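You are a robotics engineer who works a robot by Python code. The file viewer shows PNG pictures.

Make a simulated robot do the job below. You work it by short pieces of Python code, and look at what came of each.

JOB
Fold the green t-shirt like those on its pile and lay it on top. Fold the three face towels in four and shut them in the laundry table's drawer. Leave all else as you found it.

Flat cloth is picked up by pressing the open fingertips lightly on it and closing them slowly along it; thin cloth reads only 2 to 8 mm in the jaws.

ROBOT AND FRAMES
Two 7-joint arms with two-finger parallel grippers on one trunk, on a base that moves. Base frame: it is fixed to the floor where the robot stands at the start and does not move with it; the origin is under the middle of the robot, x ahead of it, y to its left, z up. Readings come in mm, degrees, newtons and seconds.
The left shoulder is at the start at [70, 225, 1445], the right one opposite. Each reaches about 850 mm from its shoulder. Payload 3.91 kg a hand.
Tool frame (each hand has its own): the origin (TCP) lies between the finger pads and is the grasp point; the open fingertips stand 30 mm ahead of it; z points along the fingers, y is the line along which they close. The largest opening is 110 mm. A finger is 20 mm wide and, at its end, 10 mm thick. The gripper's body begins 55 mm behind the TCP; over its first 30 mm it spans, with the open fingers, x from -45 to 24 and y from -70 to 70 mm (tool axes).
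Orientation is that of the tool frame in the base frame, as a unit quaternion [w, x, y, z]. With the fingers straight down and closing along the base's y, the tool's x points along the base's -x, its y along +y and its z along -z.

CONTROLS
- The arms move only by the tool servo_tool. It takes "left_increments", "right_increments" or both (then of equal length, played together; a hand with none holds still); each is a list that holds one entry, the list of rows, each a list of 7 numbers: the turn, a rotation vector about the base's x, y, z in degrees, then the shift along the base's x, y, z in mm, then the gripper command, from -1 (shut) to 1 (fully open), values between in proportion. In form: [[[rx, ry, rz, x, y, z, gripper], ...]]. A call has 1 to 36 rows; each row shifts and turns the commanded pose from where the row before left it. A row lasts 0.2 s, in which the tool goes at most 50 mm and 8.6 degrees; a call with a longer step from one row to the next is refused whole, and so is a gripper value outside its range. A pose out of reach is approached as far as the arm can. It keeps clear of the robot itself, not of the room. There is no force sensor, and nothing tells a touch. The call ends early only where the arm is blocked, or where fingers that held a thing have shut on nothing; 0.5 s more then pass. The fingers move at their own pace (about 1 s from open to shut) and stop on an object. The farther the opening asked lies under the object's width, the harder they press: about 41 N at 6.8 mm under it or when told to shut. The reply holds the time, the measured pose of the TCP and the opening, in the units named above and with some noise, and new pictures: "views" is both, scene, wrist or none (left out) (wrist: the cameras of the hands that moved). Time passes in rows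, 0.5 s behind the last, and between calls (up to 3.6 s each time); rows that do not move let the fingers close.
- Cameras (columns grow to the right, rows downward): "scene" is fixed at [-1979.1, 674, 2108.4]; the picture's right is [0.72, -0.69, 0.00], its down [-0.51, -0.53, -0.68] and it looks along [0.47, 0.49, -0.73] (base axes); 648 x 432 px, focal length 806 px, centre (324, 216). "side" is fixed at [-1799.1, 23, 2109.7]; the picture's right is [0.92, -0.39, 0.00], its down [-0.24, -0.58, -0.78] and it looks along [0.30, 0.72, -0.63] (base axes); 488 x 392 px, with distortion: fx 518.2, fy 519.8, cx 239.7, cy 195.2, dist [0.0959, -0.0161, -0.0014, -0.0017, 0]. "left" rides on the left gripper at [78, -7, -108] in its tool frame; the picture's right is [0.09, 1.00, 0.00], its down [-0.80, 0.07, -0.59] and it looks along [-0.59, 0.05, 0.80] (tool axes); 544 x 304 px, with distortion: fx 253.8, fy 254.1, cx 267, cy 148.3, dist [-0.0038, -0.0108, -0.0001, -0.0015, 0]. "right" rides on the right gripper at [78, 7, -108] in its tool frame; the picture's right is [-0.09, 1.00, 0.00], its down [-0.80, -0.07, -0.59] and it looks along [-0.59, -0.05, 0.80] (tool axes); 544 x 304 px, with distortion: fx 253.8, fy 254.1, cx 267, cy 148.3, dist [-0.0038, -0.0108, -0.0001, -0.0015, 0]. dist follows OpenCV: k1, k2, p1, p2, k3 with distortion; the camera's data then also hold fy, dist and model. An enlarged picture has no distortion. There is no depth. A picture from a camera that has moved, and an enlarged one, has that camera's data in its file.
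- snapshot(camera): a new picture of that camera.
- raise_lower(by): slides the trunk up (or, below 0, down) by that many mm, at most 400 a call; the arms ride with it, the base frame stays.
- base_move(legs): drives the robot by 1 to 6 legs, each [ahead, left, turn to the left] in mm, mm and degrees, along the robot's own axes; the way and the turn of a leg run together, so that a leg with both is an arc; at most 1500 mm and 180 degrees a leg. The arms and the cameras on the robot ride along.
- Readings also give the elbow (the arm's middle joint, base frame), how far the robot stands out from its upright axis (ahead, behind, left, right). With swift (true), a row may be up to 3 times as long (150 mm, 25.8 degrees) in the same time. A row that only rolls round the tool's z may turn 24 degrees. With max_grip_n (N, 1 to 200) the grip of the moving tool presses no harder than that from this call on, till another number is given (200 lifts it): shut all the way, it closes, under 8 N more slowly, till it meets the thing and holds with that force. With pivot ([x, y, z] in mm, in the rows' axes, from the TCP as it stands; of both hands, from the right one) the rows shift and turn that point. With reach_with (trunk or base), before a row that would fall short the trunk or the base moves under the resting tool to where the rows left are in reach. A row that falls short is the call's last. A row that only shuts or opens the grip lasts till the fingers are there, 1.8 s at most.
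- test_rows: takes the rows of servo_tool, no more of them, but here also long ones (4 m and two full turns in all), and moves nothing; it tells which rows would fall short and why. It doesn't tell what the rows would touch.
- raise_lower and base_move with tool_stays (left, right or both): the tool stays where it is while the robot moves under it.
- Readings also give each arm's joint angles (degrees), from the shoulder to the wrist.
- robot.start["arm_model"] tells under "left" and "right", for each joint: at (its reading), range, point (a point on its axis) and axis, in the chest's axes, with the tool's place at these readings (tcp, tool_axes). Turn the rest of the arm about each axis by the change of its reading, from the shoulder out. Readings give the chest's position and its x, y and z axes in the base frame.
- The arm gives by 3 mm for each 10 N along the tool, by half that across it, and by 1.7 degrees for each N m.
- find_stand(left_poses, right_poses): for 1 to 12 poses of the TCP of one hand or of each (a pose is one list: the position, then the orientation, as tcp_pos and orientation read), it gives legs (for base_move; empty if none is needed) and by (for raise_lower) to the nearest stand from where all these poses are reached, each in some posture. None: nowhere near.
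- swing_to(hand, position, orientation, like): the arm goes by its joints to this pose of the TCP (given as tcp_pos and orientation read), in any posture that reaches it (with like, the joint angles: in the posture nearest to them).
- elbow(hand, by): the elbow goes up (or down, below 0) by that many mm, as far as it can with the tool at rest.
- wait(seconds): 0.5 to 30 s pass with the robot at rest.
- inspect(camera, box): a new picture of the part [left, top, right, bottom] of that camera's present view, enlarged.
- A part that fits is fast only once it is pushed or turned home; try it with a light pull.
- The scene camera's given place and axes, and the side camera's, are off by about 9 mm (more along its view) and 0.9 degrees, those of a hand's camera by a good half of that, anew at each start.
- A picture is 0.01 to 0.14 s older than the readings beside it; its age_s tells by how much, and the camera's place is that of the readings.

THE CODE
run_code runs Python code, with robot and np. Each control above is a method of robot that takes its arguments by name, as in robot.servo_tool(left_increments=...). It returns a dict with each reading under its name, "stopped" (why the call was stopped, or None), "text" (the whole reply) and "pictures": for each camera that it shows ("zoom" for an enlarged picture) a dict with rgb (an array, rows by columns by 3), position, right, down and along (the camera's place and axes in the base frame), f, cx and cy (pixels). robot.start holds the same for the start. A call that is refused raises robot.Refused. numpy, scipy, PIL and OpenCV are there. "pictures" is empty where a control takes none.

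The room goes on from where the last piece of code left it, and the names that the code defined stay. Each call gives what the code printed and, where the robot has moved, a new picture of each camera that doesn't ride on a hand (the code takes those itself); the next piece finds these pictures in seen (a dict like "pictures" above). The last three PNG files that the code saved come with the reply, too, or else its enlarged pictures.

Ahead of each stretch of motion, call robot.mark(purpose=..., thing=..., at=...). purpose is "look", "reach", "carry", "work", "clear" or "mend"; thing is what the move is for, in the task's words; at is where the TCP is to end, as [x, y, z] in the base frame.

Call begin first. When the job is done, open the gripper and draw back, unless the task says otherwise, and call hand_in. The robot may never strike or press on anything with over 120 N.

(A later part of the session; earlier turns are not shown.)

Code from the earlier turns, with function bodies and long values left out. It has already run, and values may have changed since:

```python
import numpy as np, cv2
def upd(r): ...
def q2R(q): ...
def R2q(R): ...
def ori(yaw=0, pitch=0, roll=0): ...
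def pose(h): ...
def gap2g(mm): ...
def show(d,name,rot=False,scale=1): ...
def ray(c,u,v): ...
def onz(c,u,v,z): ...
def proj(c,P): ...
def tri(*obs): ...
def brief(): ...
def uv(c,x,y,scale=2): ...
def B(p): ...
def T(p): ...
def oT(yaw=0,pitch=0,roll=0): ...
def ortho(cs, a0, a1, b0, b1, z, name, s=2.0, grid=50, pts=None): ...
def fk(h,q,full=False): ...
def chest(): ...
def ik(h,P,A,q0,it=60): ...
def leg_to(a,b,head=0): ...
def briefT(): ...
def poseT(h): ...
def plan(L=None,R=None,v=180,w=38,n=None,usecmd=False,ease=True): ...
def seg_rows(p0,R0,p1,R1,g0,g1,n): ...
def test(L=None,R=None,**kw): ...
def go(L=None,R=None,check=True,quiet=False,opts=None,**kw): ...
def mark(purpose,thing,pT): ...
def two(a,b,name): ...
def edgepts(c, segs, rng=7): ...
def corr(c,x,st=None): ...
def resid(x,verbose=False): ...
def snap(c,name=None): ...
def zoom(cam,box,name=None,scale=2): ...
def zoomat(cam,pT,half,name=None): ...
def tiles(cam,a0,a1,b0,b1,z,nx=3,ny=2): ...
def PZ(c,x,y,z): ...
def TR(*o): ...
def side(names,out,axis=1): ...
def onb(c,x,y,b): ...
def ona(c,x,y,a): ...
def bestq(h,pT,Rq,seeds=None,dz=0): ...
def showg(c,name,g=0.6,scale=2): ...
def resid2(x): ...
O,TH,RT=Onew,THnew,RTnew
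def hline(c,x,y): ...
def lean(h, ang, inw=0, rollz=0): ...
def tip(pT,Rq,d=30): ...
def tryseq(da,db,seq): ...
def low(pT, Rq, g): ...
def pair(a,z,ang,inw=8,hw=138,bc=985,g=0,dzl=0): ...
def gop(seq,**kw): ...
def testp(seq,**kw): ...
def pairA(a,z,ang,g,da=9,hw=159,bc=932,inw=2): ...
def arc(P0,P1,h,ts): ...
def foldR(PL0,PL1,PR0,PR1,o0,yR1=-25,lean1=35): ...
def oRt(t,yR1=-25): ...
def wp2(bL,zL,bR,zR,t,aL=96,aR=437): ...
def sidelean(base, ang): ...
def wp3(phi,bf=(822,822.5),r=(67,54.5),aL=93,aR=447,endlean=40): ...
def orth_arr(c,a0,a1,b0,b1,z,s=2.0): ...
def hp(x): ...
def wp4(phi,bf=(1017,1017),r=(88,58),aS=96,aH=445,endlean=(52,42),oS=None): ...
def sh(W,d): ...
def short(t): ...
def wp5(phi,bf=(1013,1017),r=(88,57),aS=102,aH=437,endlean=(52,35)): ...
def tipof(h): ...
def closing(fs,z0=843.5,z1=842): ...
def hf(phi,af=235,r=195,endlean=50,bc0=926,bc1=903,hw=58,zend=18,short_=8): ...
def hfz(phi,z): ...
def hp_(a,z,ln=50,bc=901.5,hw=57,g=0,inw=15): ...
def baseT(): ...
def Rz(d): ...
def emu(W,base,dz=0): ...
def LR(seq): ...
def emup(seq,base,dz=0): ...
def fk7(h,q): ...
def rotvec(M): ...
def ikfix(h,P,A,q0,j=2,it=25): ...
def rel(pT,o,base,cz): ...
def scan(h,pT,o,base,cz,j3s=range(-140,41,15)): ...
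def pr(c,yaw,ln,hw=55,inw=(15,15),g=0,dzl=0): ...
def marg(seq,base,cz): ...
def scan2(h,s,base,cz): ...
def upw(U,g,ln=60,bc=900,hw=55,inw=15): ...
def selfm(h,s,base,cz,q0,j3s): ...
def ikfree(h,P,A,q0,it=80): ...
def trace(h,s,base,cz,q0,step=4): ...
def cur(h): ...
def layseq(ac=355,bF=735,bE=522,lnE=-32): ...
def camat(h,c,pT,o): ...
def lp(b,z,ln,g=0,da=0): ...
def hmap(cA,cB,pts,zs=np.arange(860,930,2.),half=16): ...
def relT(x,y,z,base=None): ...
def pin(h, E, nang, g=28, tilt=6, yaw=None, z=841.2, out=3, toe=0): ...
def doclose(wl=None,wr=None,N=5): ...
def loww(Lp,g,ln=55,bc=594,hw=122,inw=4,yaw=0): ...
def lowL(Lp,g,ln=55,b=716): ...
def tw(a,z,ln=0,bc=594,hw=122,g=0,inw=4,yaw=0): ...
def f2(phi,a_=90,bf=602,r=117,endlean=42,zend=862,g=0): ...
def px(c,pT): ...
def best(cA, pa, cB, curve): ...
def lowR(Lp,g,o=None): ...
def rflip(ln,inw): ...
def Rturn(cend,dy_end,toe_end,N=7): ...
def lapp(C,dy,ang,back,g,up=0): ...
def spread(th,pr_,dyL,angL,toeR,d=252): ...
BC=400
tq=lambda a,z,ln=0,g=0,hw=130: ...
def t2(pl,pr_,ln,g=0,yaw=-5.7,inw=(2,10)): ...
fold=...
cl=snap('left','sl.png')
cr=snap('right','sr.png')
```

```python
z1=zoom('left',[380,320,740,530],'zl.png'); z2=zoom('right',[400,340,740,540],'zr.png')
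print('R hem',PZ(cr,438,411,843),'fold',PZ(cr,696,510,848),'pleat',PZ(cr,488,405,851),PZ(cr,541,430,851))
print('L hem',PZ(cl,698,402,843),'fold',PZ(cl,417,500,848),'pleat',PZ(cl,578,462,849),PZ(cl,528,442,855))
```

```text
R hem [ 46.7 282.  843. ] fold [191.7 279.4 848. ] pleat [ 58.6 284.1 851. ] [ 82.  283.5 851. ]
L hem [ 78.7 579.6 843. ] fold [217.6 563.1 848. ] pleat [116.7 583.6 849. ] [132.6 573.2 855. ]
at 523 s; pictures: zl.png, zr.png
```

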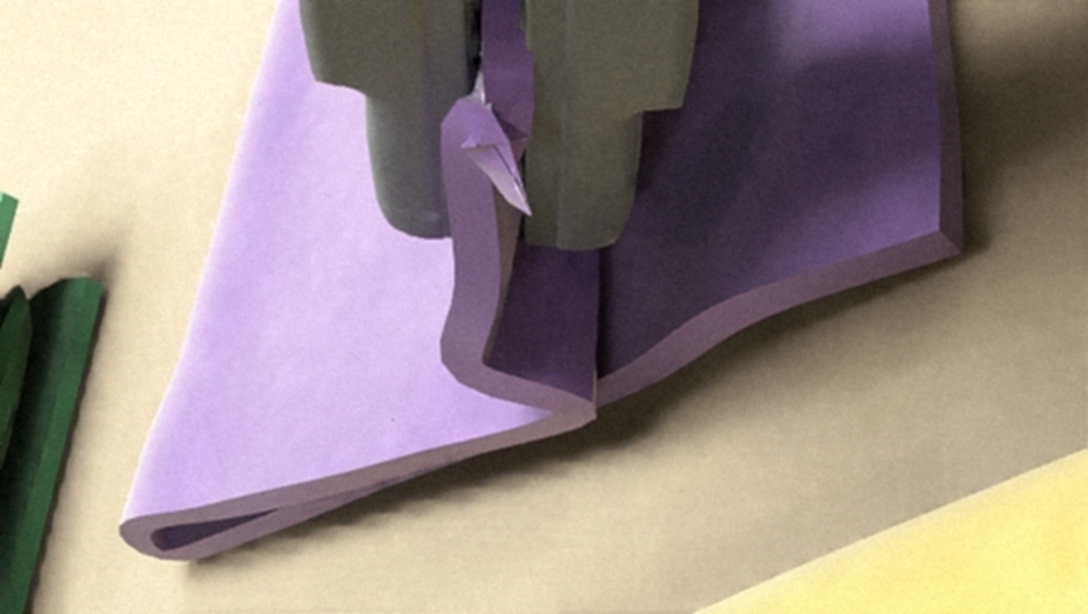

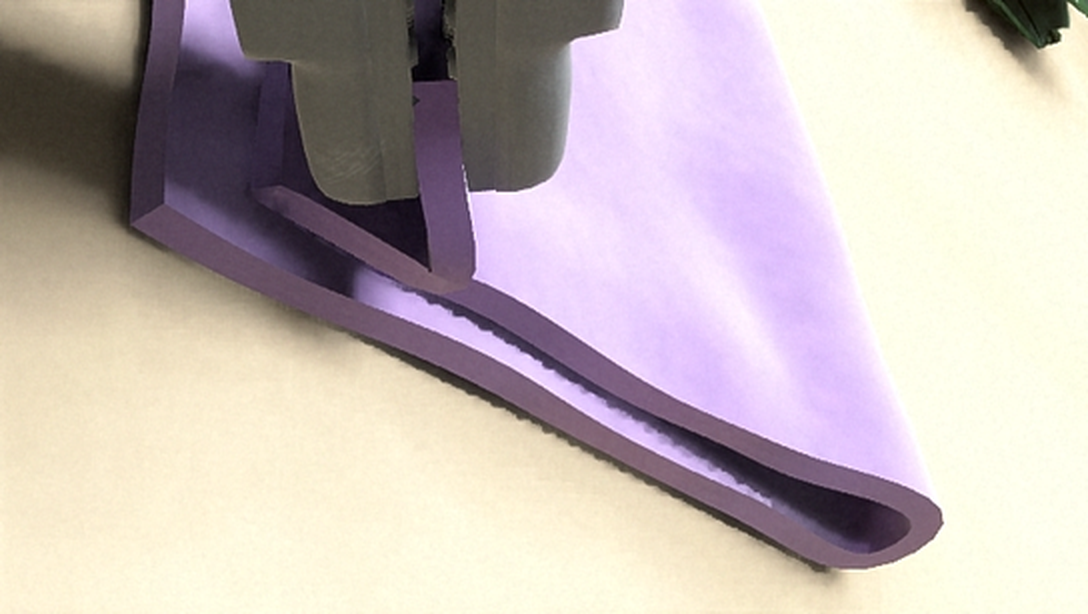

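```python
print(T(z2['position']).round(),T(z1['position']).round())
for p,z in [((132,222),840.5),((165,203),845),((600,470),840.5),((825,570),841),((943,520),849),((880,485),856),((480,280),853),((258,195),851),((460,290),848),((440,82),866)]: print('R',p,PZ(z2,*p,z),onb(z2,*p,283))
for p,z in [((962,252),840.5),((940,232),845),((700,355),840.5),((190,560),841),((120,535),847),((595,412),848),((445,355),856),((470,100),870),((530,213),865)]: print('L',p,PZ(z1,*p,z),onb(z1,*p,572))
```

```text
[-35. 203. 938.] [ 19. 651. 940.]
R (132, 222) [ 47.5 283.5 840.5] [ 47.  283.  841.1]
R (165, 203) [ 47.5 283.1 845. ] [ 47.4 283.  845.2]
R (600, 470) [117.  274.6 840.5] [134.8 283.  829.1]
R (825, 570) [166.1 270.9 841. ] [201.9 283.  823.8]
R (943, 520) [192.9 279.7 849. ] [202.6 283.  845.3]
R (880, 485) [158.1 275.1 856. ] [179.2 283.  847.1]
R (480, 280) [ 82.7 282.5 853. ] [ 83.4 283.  852.5]
R (258, 195) [ 53.4 283.  851. ] [ 53.5 283.  851. ]
R (460, 290) [ 85.8 284.8 848. ] [ 83.1 283.  849.9]
R (440, 82) [ 64.  291.7 866. ] [ 54.4 283.  873. ]
L (962, 252) [ 79.3 579.2 840.5] [ 85.4 572.  830.4]
L (940, 232) [ 78.3 579.7 845. ] [ 84.6 572.  834.7]
L (700, 355) [111.  576.2 840.5] [116.2 572.  834.9]
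L (190, 560) [210.9 567.7 841. ] [201.1 572.  846.1]
L (120, 535) [222.5 562.3 847. ] [200.3 572.  857.2]
L (595, 412) [118.6 582.1 848. ] [133.1 572.  834.4]
L (445, 355) [133. 573. 856.] [134.5 572.  854.9]
L (470, 100) [112.6 558.3 870. ] [ 98.8 572.  880.4]
L (530, 213) [108.8 571.4 865. ] [108.2 572.  865.6]
at 523 s; pictures: none, as the robot has not moved
```

```python
up_=[t2((135,555,895),(85,293,900),40),t2((170,551,938),(128,287,955),22),t2((212,547,952),(185,280,975),4),t2((238,544,940),(222,276,958),-6)]
fold=[t2((222,546,948),(192,280,974),2),t2((182,550,940),(139,286,963),18),t2((150,553,916),(98,290,933),33),t2((130,555,884),(73,293,892),44),t2((122,556,858),(63,294,858),50)]
print(short(testp(up_+fold)))
mark('mend','purple face towel',fold[-1][1][0])
gop(up_,v=110,usecmd=True,quiet=True)
cl=snap('left','sl.png'); cr=snap('right','sr.png')
ortho([cl],-30,300,200,620,843,'ol.png'); ortho([cr],-30,300,200,620,843,'or.png'); side(['ol.png','or.png'],'o.png')
show(cl,'sl.png',True,2); show(cr,'sr.png',True,2); side(['ol.png','or.png'],'o.png')
```

```text
(21, 'every row is in reach')
at 527 s; pictures: scene, side, sl.png, sr.png, o.png
```

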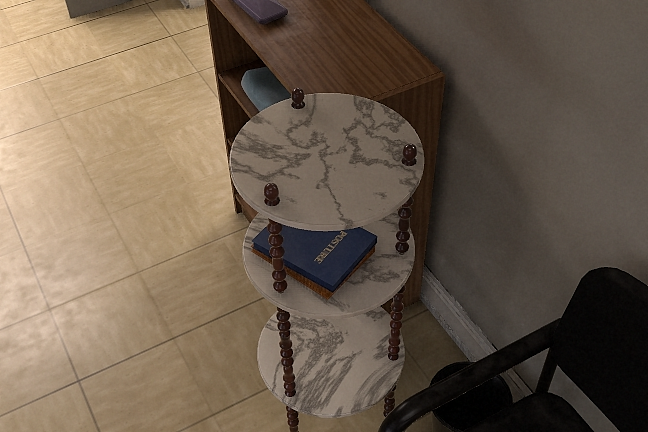

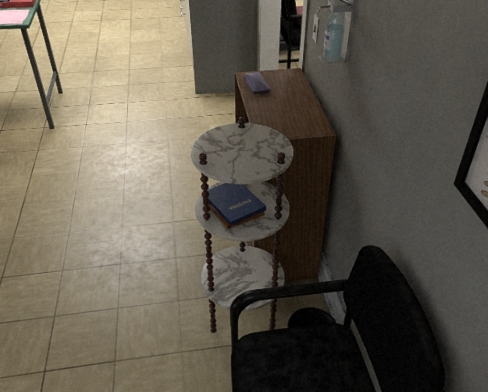

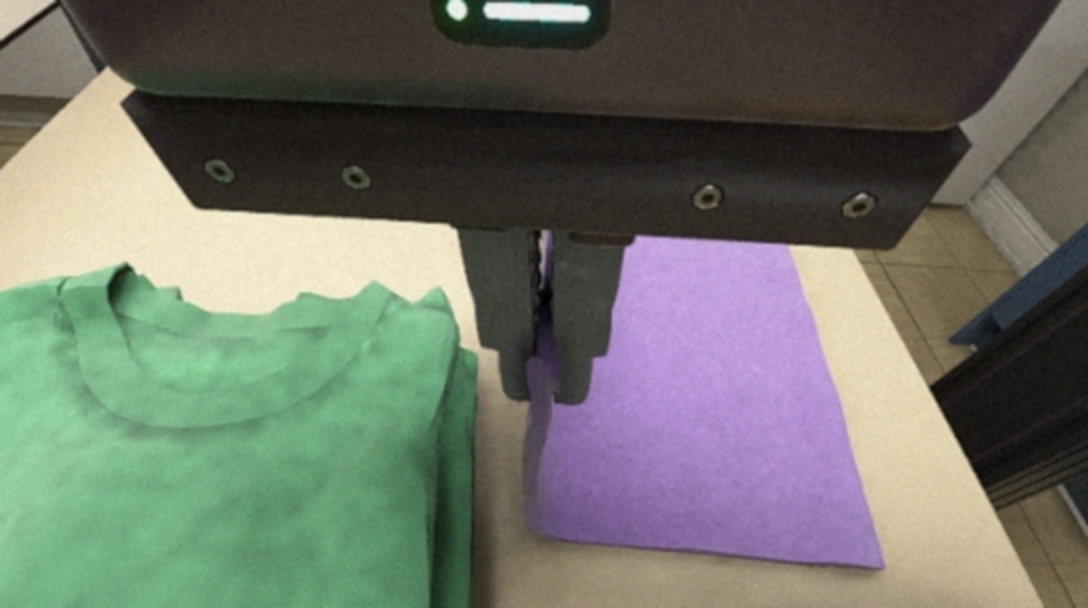

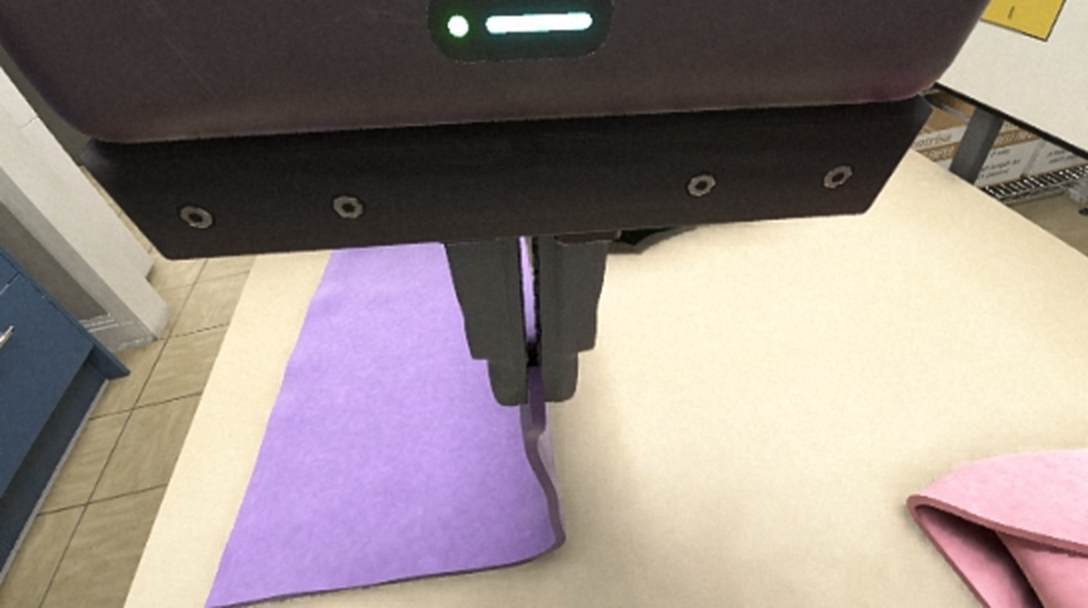

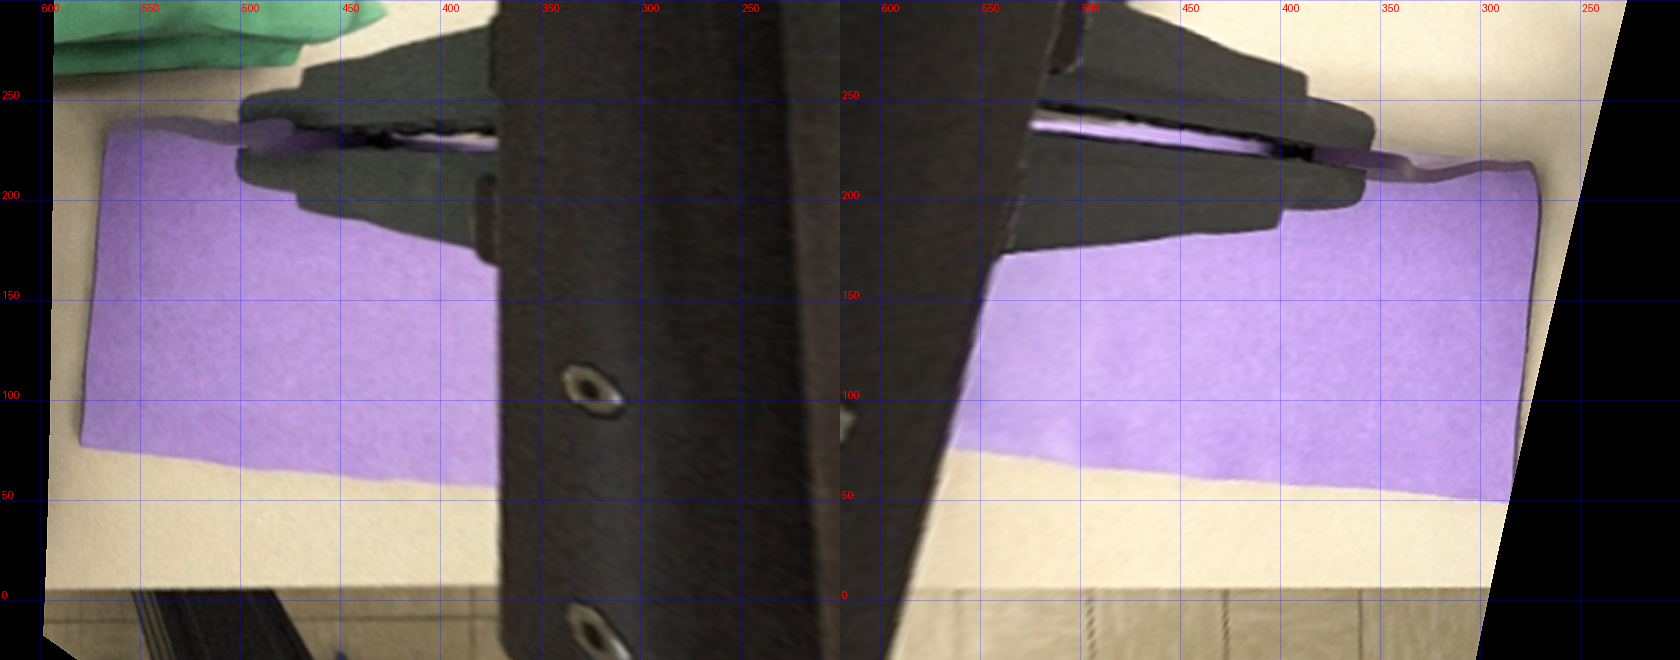

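```python
gop(fold,v=100,usecmd=True)
z1=zoom('left',[380,320,740,530],'zl.png'); z2=zoom('right',[400,340,740,540],'zr.png')
```

```text
left [ 98.8 559.7 879.3] z [ 0.76 -0.12 -0.64] y [ 0.64 -0.07  0.76] gap 3.5 J [44.8, 48.9, -120.2, 88.7, 35.6, -32.8, -7.4] elb [-136.  770. 1283.]
right [ 39.4 293.5 878. ] z [ 0.77  0.11 -0.63] y [-0.64  0.07 -0.76] gap 2.8 J [59.4, 9.9, -147.5, 88.2, 25.7, -70.6, 35.8] elb [ -23.   65. 1274.]
t 529.9 base [-344.  329.] 0.5 chest z 1439.4 stopped None
at 530 s; pictures: scene, side, zl.png, zr.png
```

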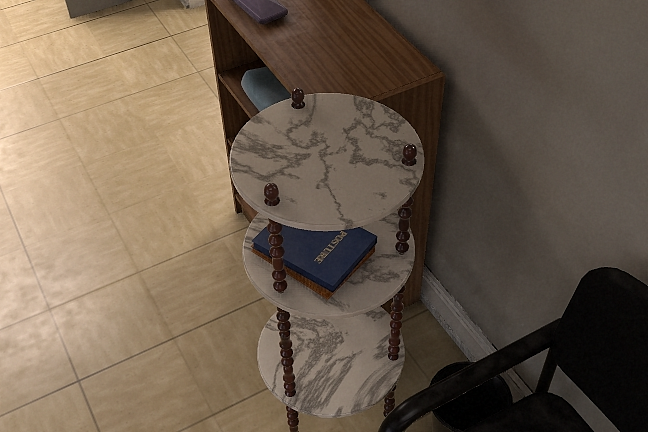

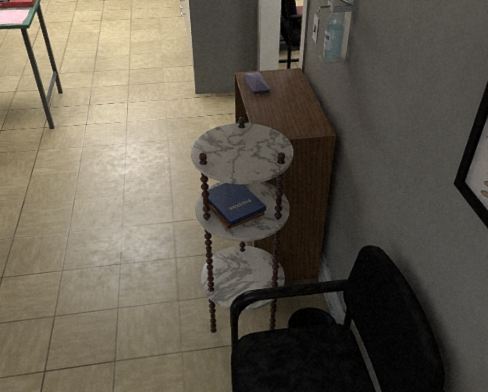

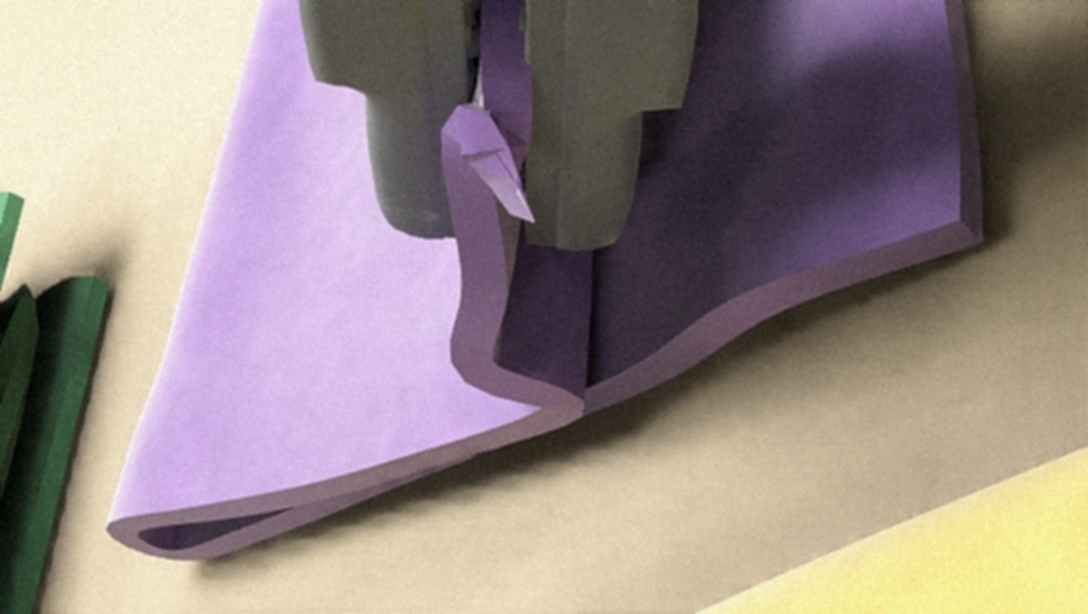

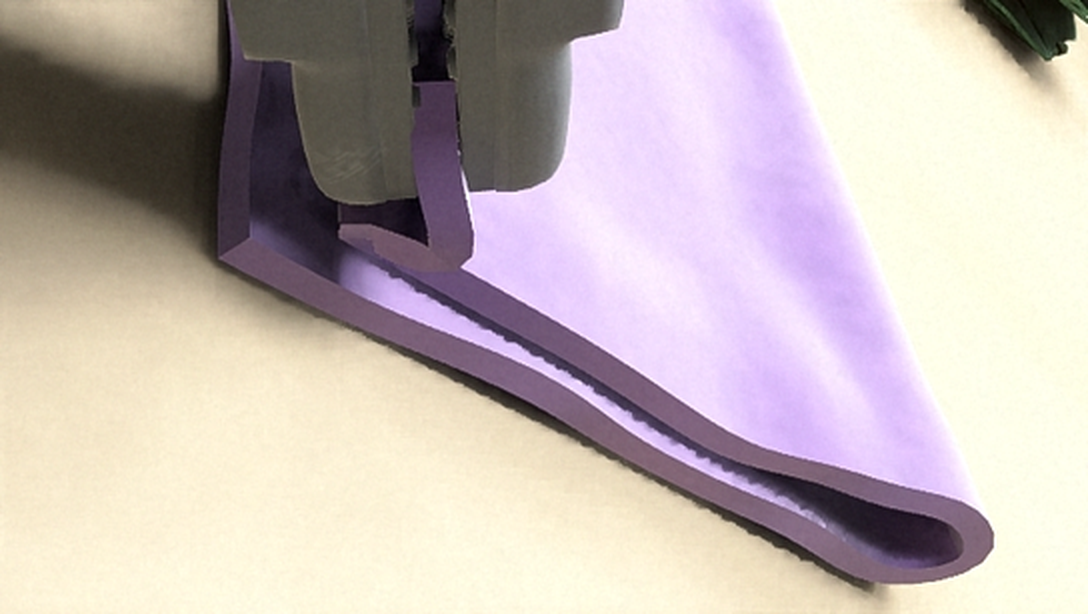

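```python
for p,z in [((220,257),840.5),((250,236),845),((640,462),840.5),((875,585),841),((993,535),849),((730,435),853),((340,232),851),((462,265),850),((440,82),866)]: print('R',p,PZ(z2,*p,z),onb(z2,*p,283))
for p,z in [((982,242),840.5),((960,222),845),((190,562),841),((107,527),847),((583,408),848),((455,355),856),((470,105),870),((533,220),865)]: print('L',p,PZ(z1,*p,z),onb(z1,*p,572))
```

```text
R (220, 257) [ 48.3 283.8 840.5] [ 47.3 283.  841.5]
R (250, 236) [ 48.  283.7 845. ] [ 47.1 283.  845.8]
R (640, 462) [116.6 278.3 840.5] [126.7 283.  834.4]
R (875, 585) [171.2 272.1 841. ] [205.8 283.  825.7]
R (993, 535) [202.3 281.9 849. ] [205.7 283.  847.8]
R (730, 435) [117.3 276.8 853. ] [131.2 283.  845.8]
R (340, 232) [ 54.  283.2 851. ] [ 53.8 283.  851.2]
R (462, 265) [ 74.1 286.8 850. ] [ 68.6 283.  854. ]
R (440, 82) [ 53.6 292.  866. ] [ 43.6 283.  873.2]
L (982, 242) [ 78.5 579.  840.5] [ 84.2 572.  830.7]
L (960, 222) [ 77.5 579.4 845. ] [ 83.4 572.  835. ]
L (190, 562) [213.5 567.4 841. ] [202.9 572.  846.5]
L (107, 527) [230.4 558.7 847. ] [200.3 572.  860.6]
L (583, 408) [122.2 580.6 848. ] [134.6 572.  836.6]
L (455, 355) [133.3 573.1 856. ] [134.9 572.  854.8]
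L (470, 105) [114.4 558.  870. ] [100.2 572.  880.8]
L (533, 220) [110.3 571.7 865. ] [109.9 572.  865.3]
at 530 s; pictures: none, as the robot has not moved
```

```python
up_=[t2((150,553,890),(100,291,898),38),t2((195,548,928),(160,284,945),16),t2((236,544,942),(216,277,963),-5)]
fold=[t2((220,546,944),(188,281,970),4),t2((190,549,930),(148,285,952),18),t2((162,552,904),(112,289,918),32),t2((138,555,878),(82,292,883),44),t2((123,556,858),(63,294,858),50)]
print(short(testp(up_+fold)))
gop(up_+fold,v=100,usecmd=True)
z1=zoom('left',[380,320,740,530],'zl.png'); z2=zoom('right',[400,340,740,540],'zr.png')
```

```text
(17, 'every row is in reach')
left [ 99.2 559.7 878.9] z [ 0.76 -0.11 -0.64] y [ 0.64 -0.07  0.76] gap 3.5 J [45.5, 48.4, -121.4, 88.3, 35.9, -33.3, -6.7] elb [-133.  767. 1284.]
right [ 39.2 292.9 878.9] z [ 0.76  0.11 -0.64] y [-0.64  0.06 -0.76] gap 2.8 J [57.4, 11.8, -145.7, 87.9, 30.9, -69.3, 28.7] elb [ -30.   55. 1267.]
t 535.6 base [-344.  329.] 0.5 chest z 1440.3 stopped None
at 536 s; pictures: scene, side, zl.png, zr.png
```

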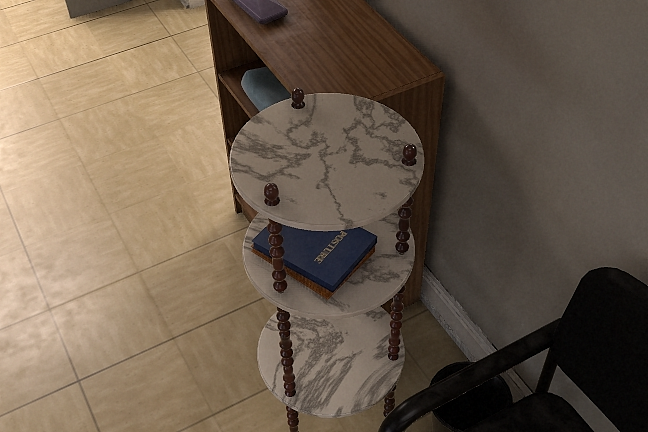

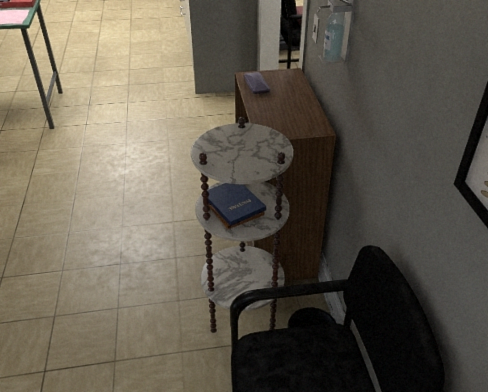

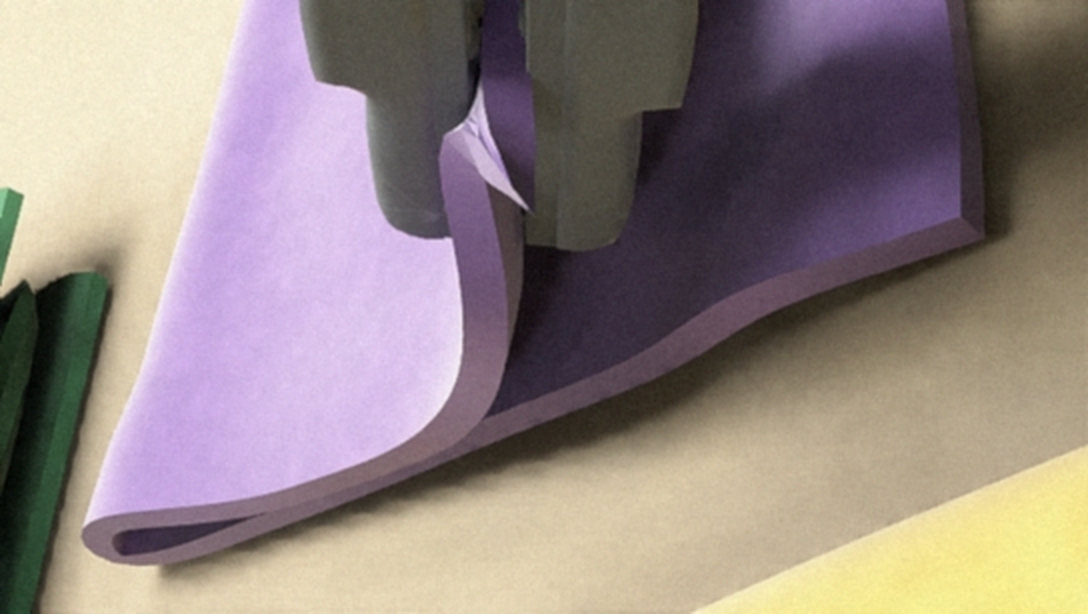

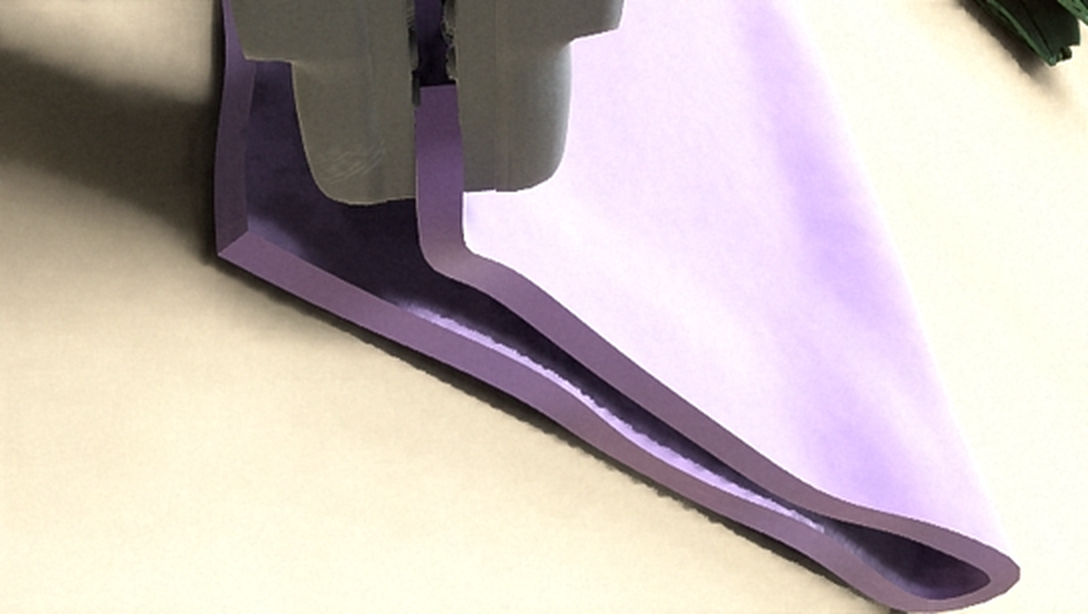

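```python
def t2l(pl,pr_,ln,g,yaw=-5.7,inw=(2,10)):
    ol,or_=Rz(yaw)*lean('left',ln,inw[0]),Rz(yaw)*lean('right',ln,inw[1])
    return (low(pl,ol,g),ol,g),(low(pr_,or_,g),or_,g)
mark('clear','purple face towel',[20,280,930])
rel1=[t2l((123,556,857),(63,294,857),50,10),t2l((123,556,856.5),(63,294,856.5),50,20),t2l((123,556,856.5),(63,294,856.5),50,20)]
gop(rel1,n=[1,1,1],usecmd=True,ease=False,quiet=True)
z1=zoom('left',[380,320,740,530],'zl.png'); z2=zoom('right',[400,340,740,540],'zr.png')
```

```text
at 537 s; pictures: scene, side, zl.png, zr.png
```

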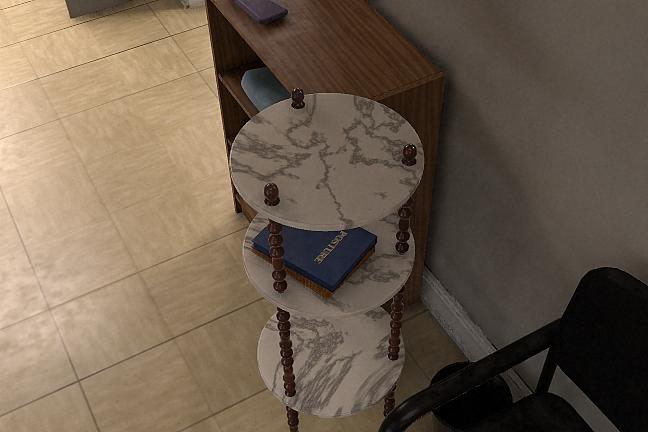

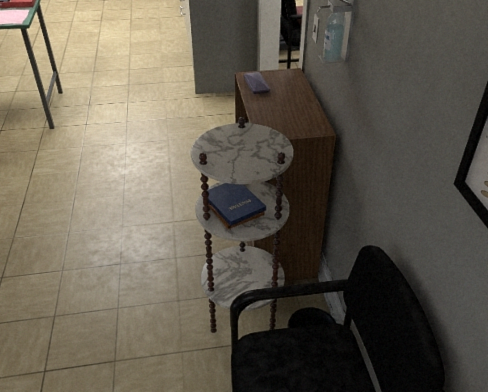

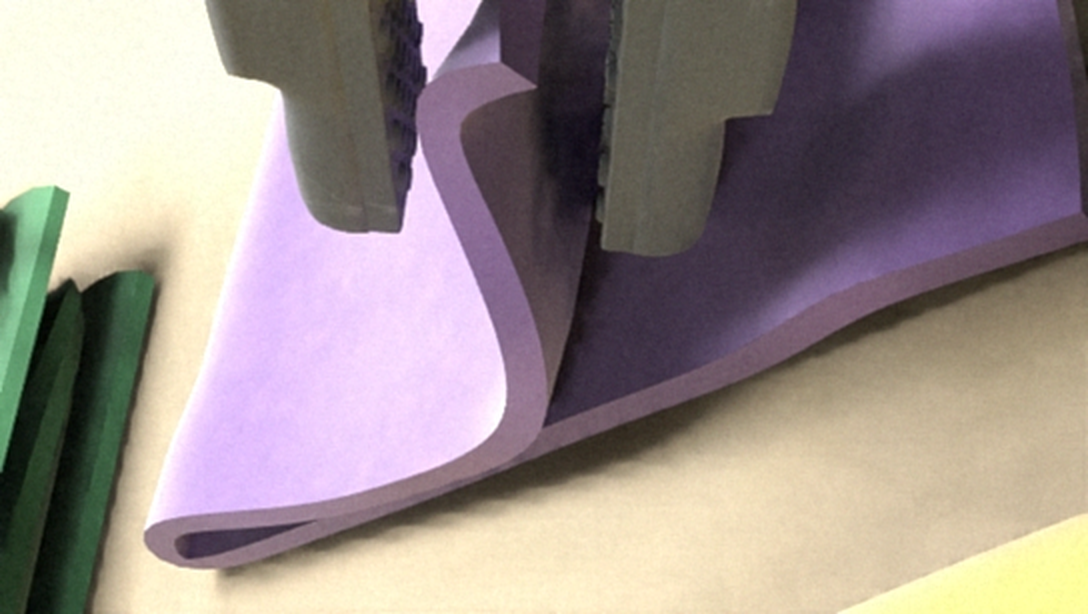

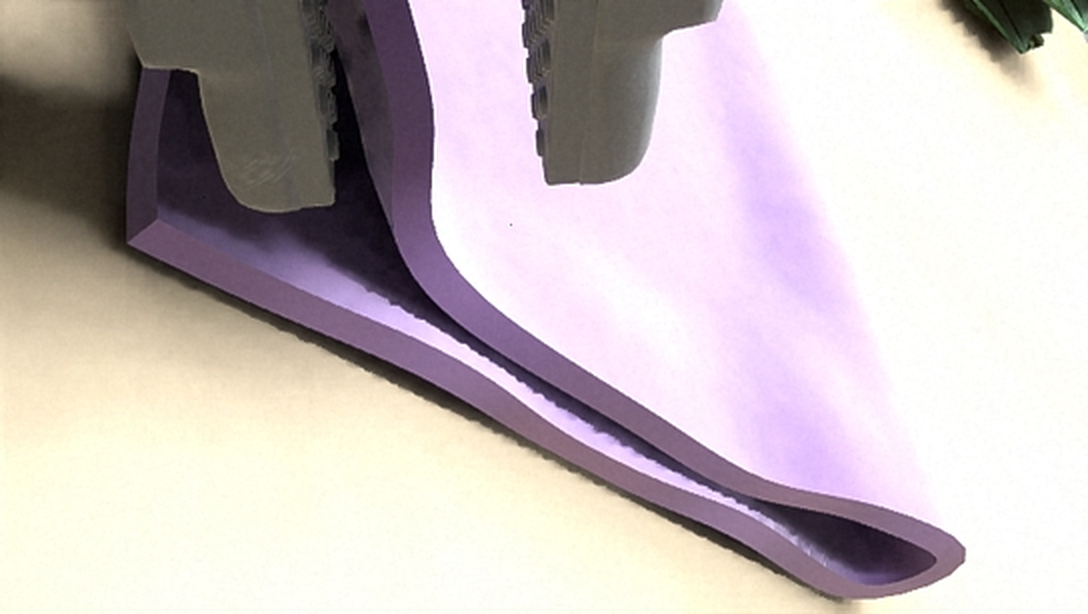

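```python
oL2=oT(-135,0)
wd=[t2l((85,559,858),(30,297,859),50,20),t2l((55,562,870),(12,290,885),44,24),t2l((60,560,930),(30,250,950),25,50)]
lookL=(np.array([110,540,1030.]),oT(-100,4),90); lookR=(np.array([115,160,1020.]),oT(90,4),95)
print(short(testp(wd+[(lookL,lookR)])))
gop(wd[:2],v=70,usecmd=True,quiet=True,ease=False)
gop(wd[2:]+[(lookL,lookR)],usecmd=True)
cl=snap('left','sl.png'); cr=snap('right','sr.png')
ortho([cl],-30,300,200,620,848,'ol.png'); ortho([cr],-30,300,200,620,848,'or.png')
show(cl,'sl.png',True,2); show(cr,'sr.png',True,2); side(['ol.png','or.png'],'o.png')
```

```text
(10, 'every row is in reach')
left [ 110.   540.1 1031.4] z [-0.01 -0.07 -1.  ] y [ 0.98 -0.18  0.  ] gap 90.2 J [75.0, 48.1, -97.1, 97.1, -70.2, -8.9, 36.7] elb [ -69.  766. 1382.]
right [ 115.   161.4 1021.3] z [ 0.    0.08 -1.  ] y [-1.  0. -0.] gap 94.8 J [57.1, 42.1, -74.1, 93.3, -80.2, -21.3, 45.7] elb [ -68.  -82. 1317.]
t 541.9 base [-344.  329.] 0.5 chest z 1439.8 stopped None
at 542 s; pictures: scene, side, sl.png, sr.png, o.png
```

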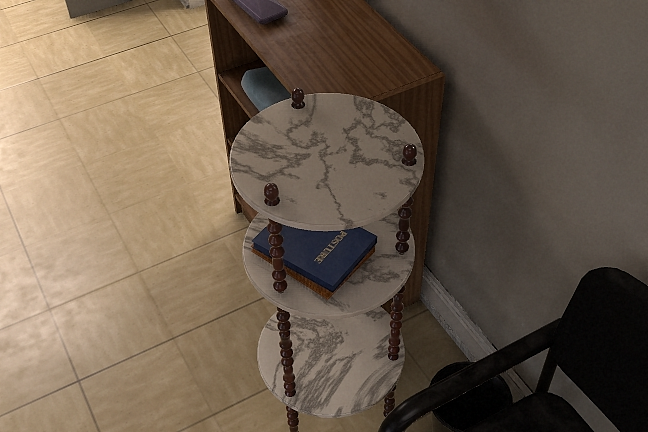

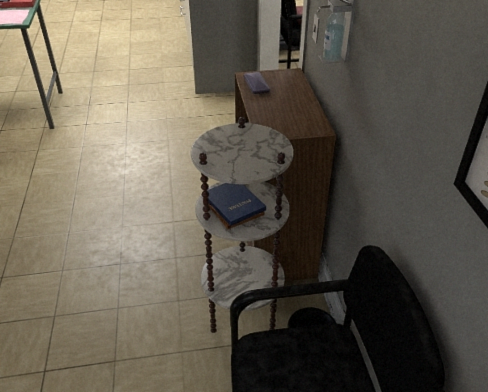

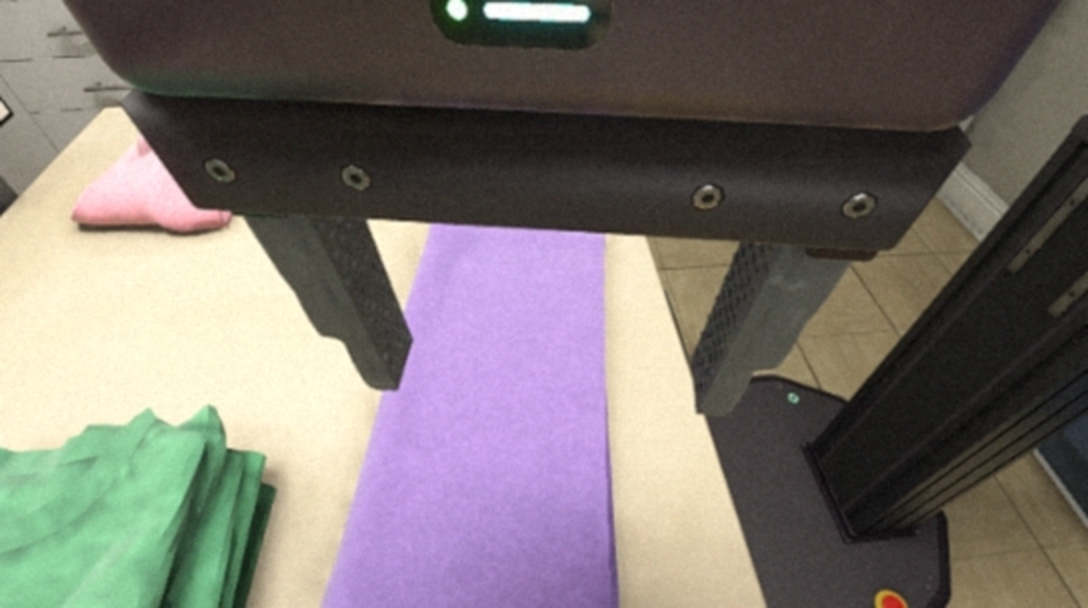

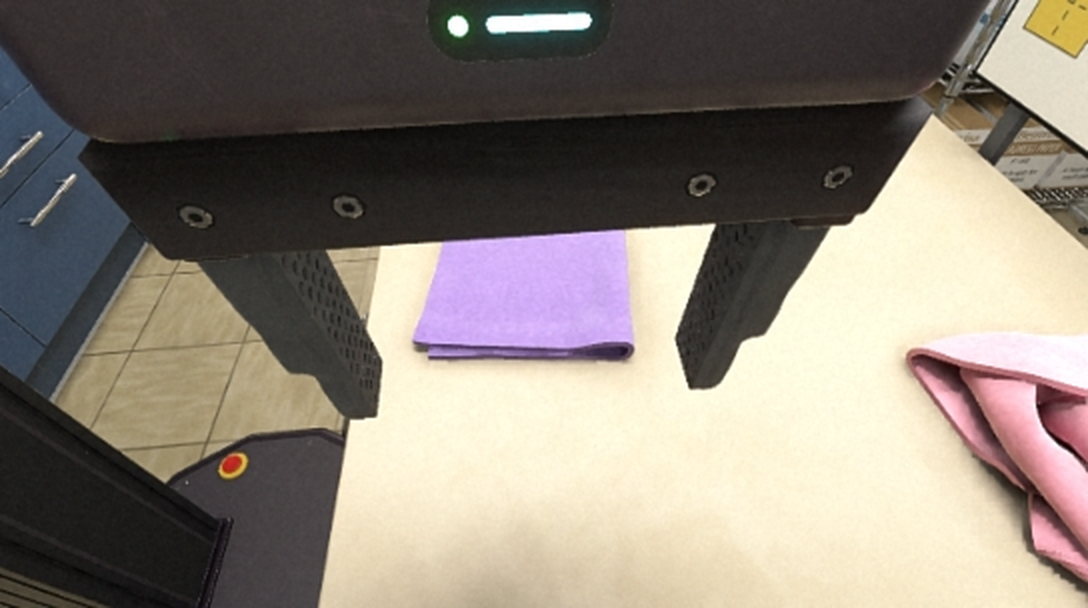

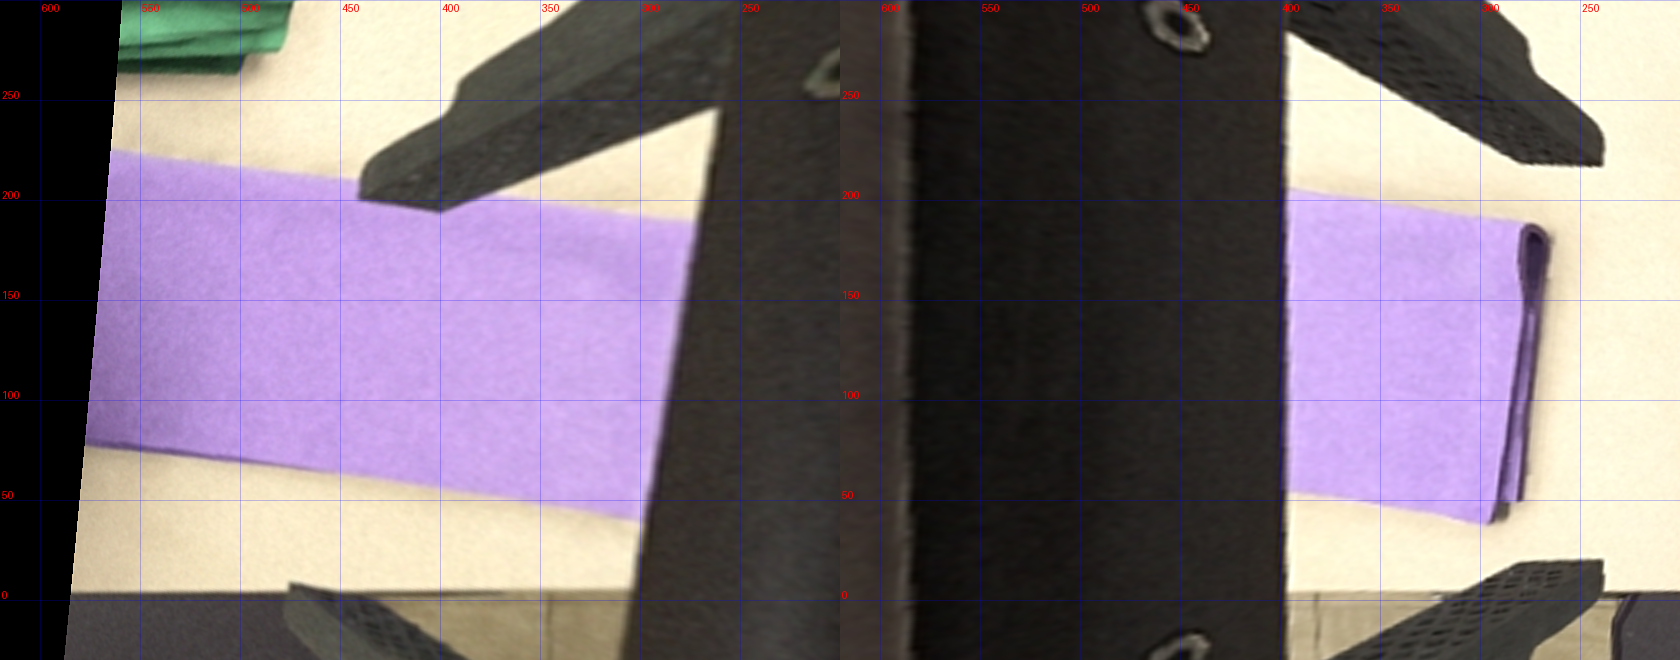

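```python
E=np.array([115,277.]); YW=-7
w=pin('left',E,-90+YW,g=32,tilt=12,yaw=-180+YW,z=843.3,toe=-4)
def f2r(phi,E,yw,half=142,r=117,endlean=42,zend=862,g=0,h='left'):
    sg=1 if h=='left' else -1
    ph=np.radians(phi); ln=-12+(endlean+12)*phi/180
    o=Rz(yw)*sidelean(oT(-180*sg,-4),ln*sg); u=Rz(yw).apply([0,sg,0])
    p=np.array([E[0],E[1],0.])+u*(half-r*np.cos(ph)); p[2]=846+(zend-846)*phi/180+r*np.sin(ph)*0.97
    return (tip(p,o),o,g)
mid=(np.array([140,440,1010.]),oT(-180+YW,-4),80)
arc=[f2r(p,E,YW) for p in [25,50,75,100,125,150,168,180]]
print(short(test([mid,w(0,70),w(0,16),w(0,0),w(1)]+arc,None)))
print((RT.inv()*w()[1]).as_matrix().round(2),(RT.inv()*f2r(0,E,YW)[1]).as_matrix().round(2), w(1)[0].round(1), f2r(0,E,YW)[0].round(1))
mark('reach','purple face towel',w()[0])
go([mid],[(np.array([110,90,1030.]),oT(90,8),95)])
cl=snap('left','sl.png'); ortho([cl],-30,300,220,660,848,'ol.png'); show(cl,'sl.png',True,2)
```

```text
(36, 'every row is in reach')
[[ 0.99 -0.12  0.09]
 [-0.14 -0.97  0.2 ]
 [ 0.07 -0.21 -0.98]] [[ 0.99 -0.12  0.09]
 [-0.14 -0.97  0.2 ]
 [ 0.07 -0.21 -0.98]] [115.4 297.4 872.6] [115.2 295.9 875.3]
left [ 140.1  439.9 1009.8] z [ 0.07 -0.01 -1.  ] y [-0.12 -0.99 -0.  ] gap 80.2 J [82.3, 26.3, -111.1, 88.3, -63.0, -9.5, -35.9] elb [  -2.  672. 1397.]
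right [ 108.6   90.4 1030.5] z [-0.    0.14 -0.99] y [-1. -0.  0.] gap 94.8 J [62.8, 55.7, -81.9, 97.7, -72.0, -10.7, 38.0] elb [-103. -132. 1359.]
t 545.5 base [-344.  329.] 0.5 chest z 1440.5 stopped None
at 545 s; pictures: scene, side, ol.png, sl.png
```

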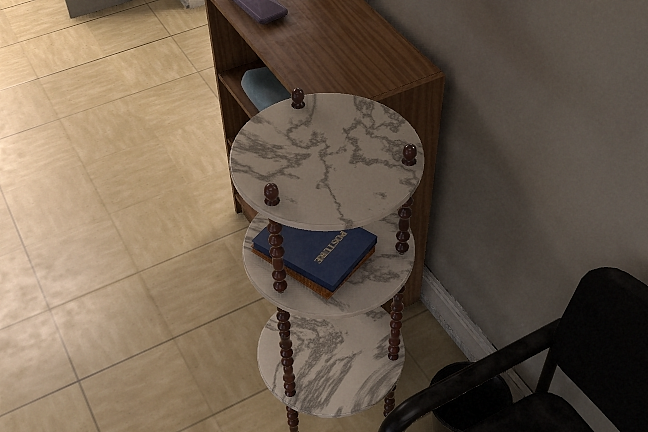

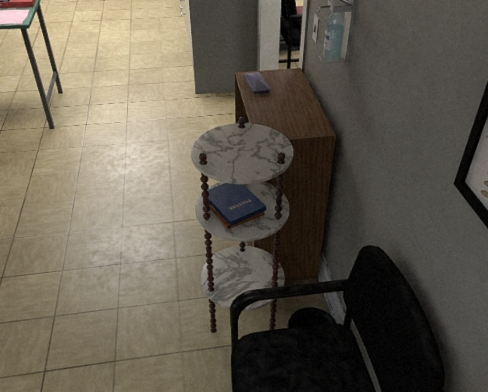

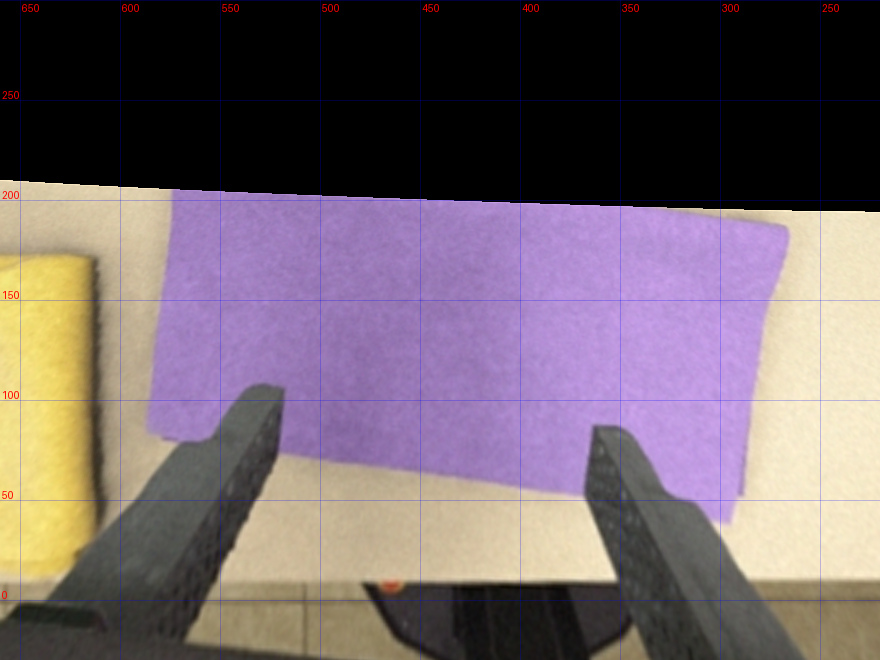

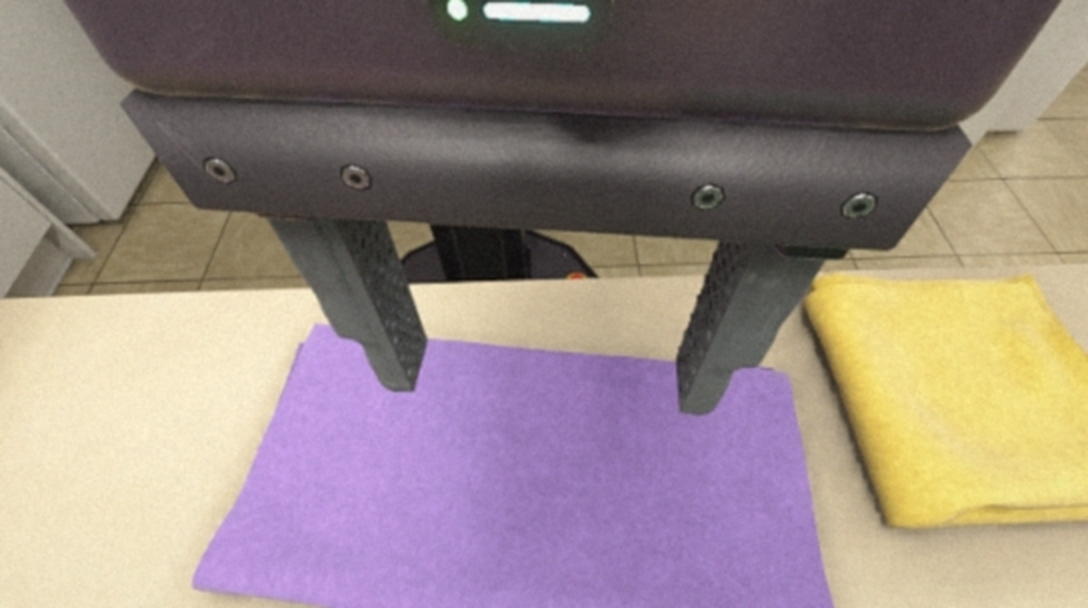

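```python
E=np.array([115,279.]); YW=-7
w=pin('left',E,-90+YW,g=32,tilt=12,yaw=-180+YW,z=843.3,toe=-4)
go([w(0,70),w(0,16)],None)
zl=zoomat('left',[115,290,848],60,'zl.png'); zr=zoomat('right',[115,285,855],70,'zr.png')
print(px(zl,[115,279,845]),px(zr,[115,279,843]))
```

```text
left [114.  285.9 888.5] z [ 0.1   0.2  -0.97] y [-0.12 -0.97 -0.21] gap 32.0 J [62.5, -17.4, -118.0, 38.7, -65.5, -13.2, -34.8] elb [ -30.  449. 1302.]
right [ 109.2   90.5 1030.3] z [-0.    0.14 -0.99] y [-1. -0.  0.] gap 94.8 J [63.0, 55.6, -81.9, 97.7, -72.3, -10.7, 38.2] elb [-102. -131. 1358.]
t 547.4 base [-344.  329.] 0.5 chest z 1439.4 stopped None
(np.float64(491.0), np.float64(309.0)) (np.float64(552.0), np.float64(364.0))
at 547 s; pictures: scene, side, zl.png, zr.png
```

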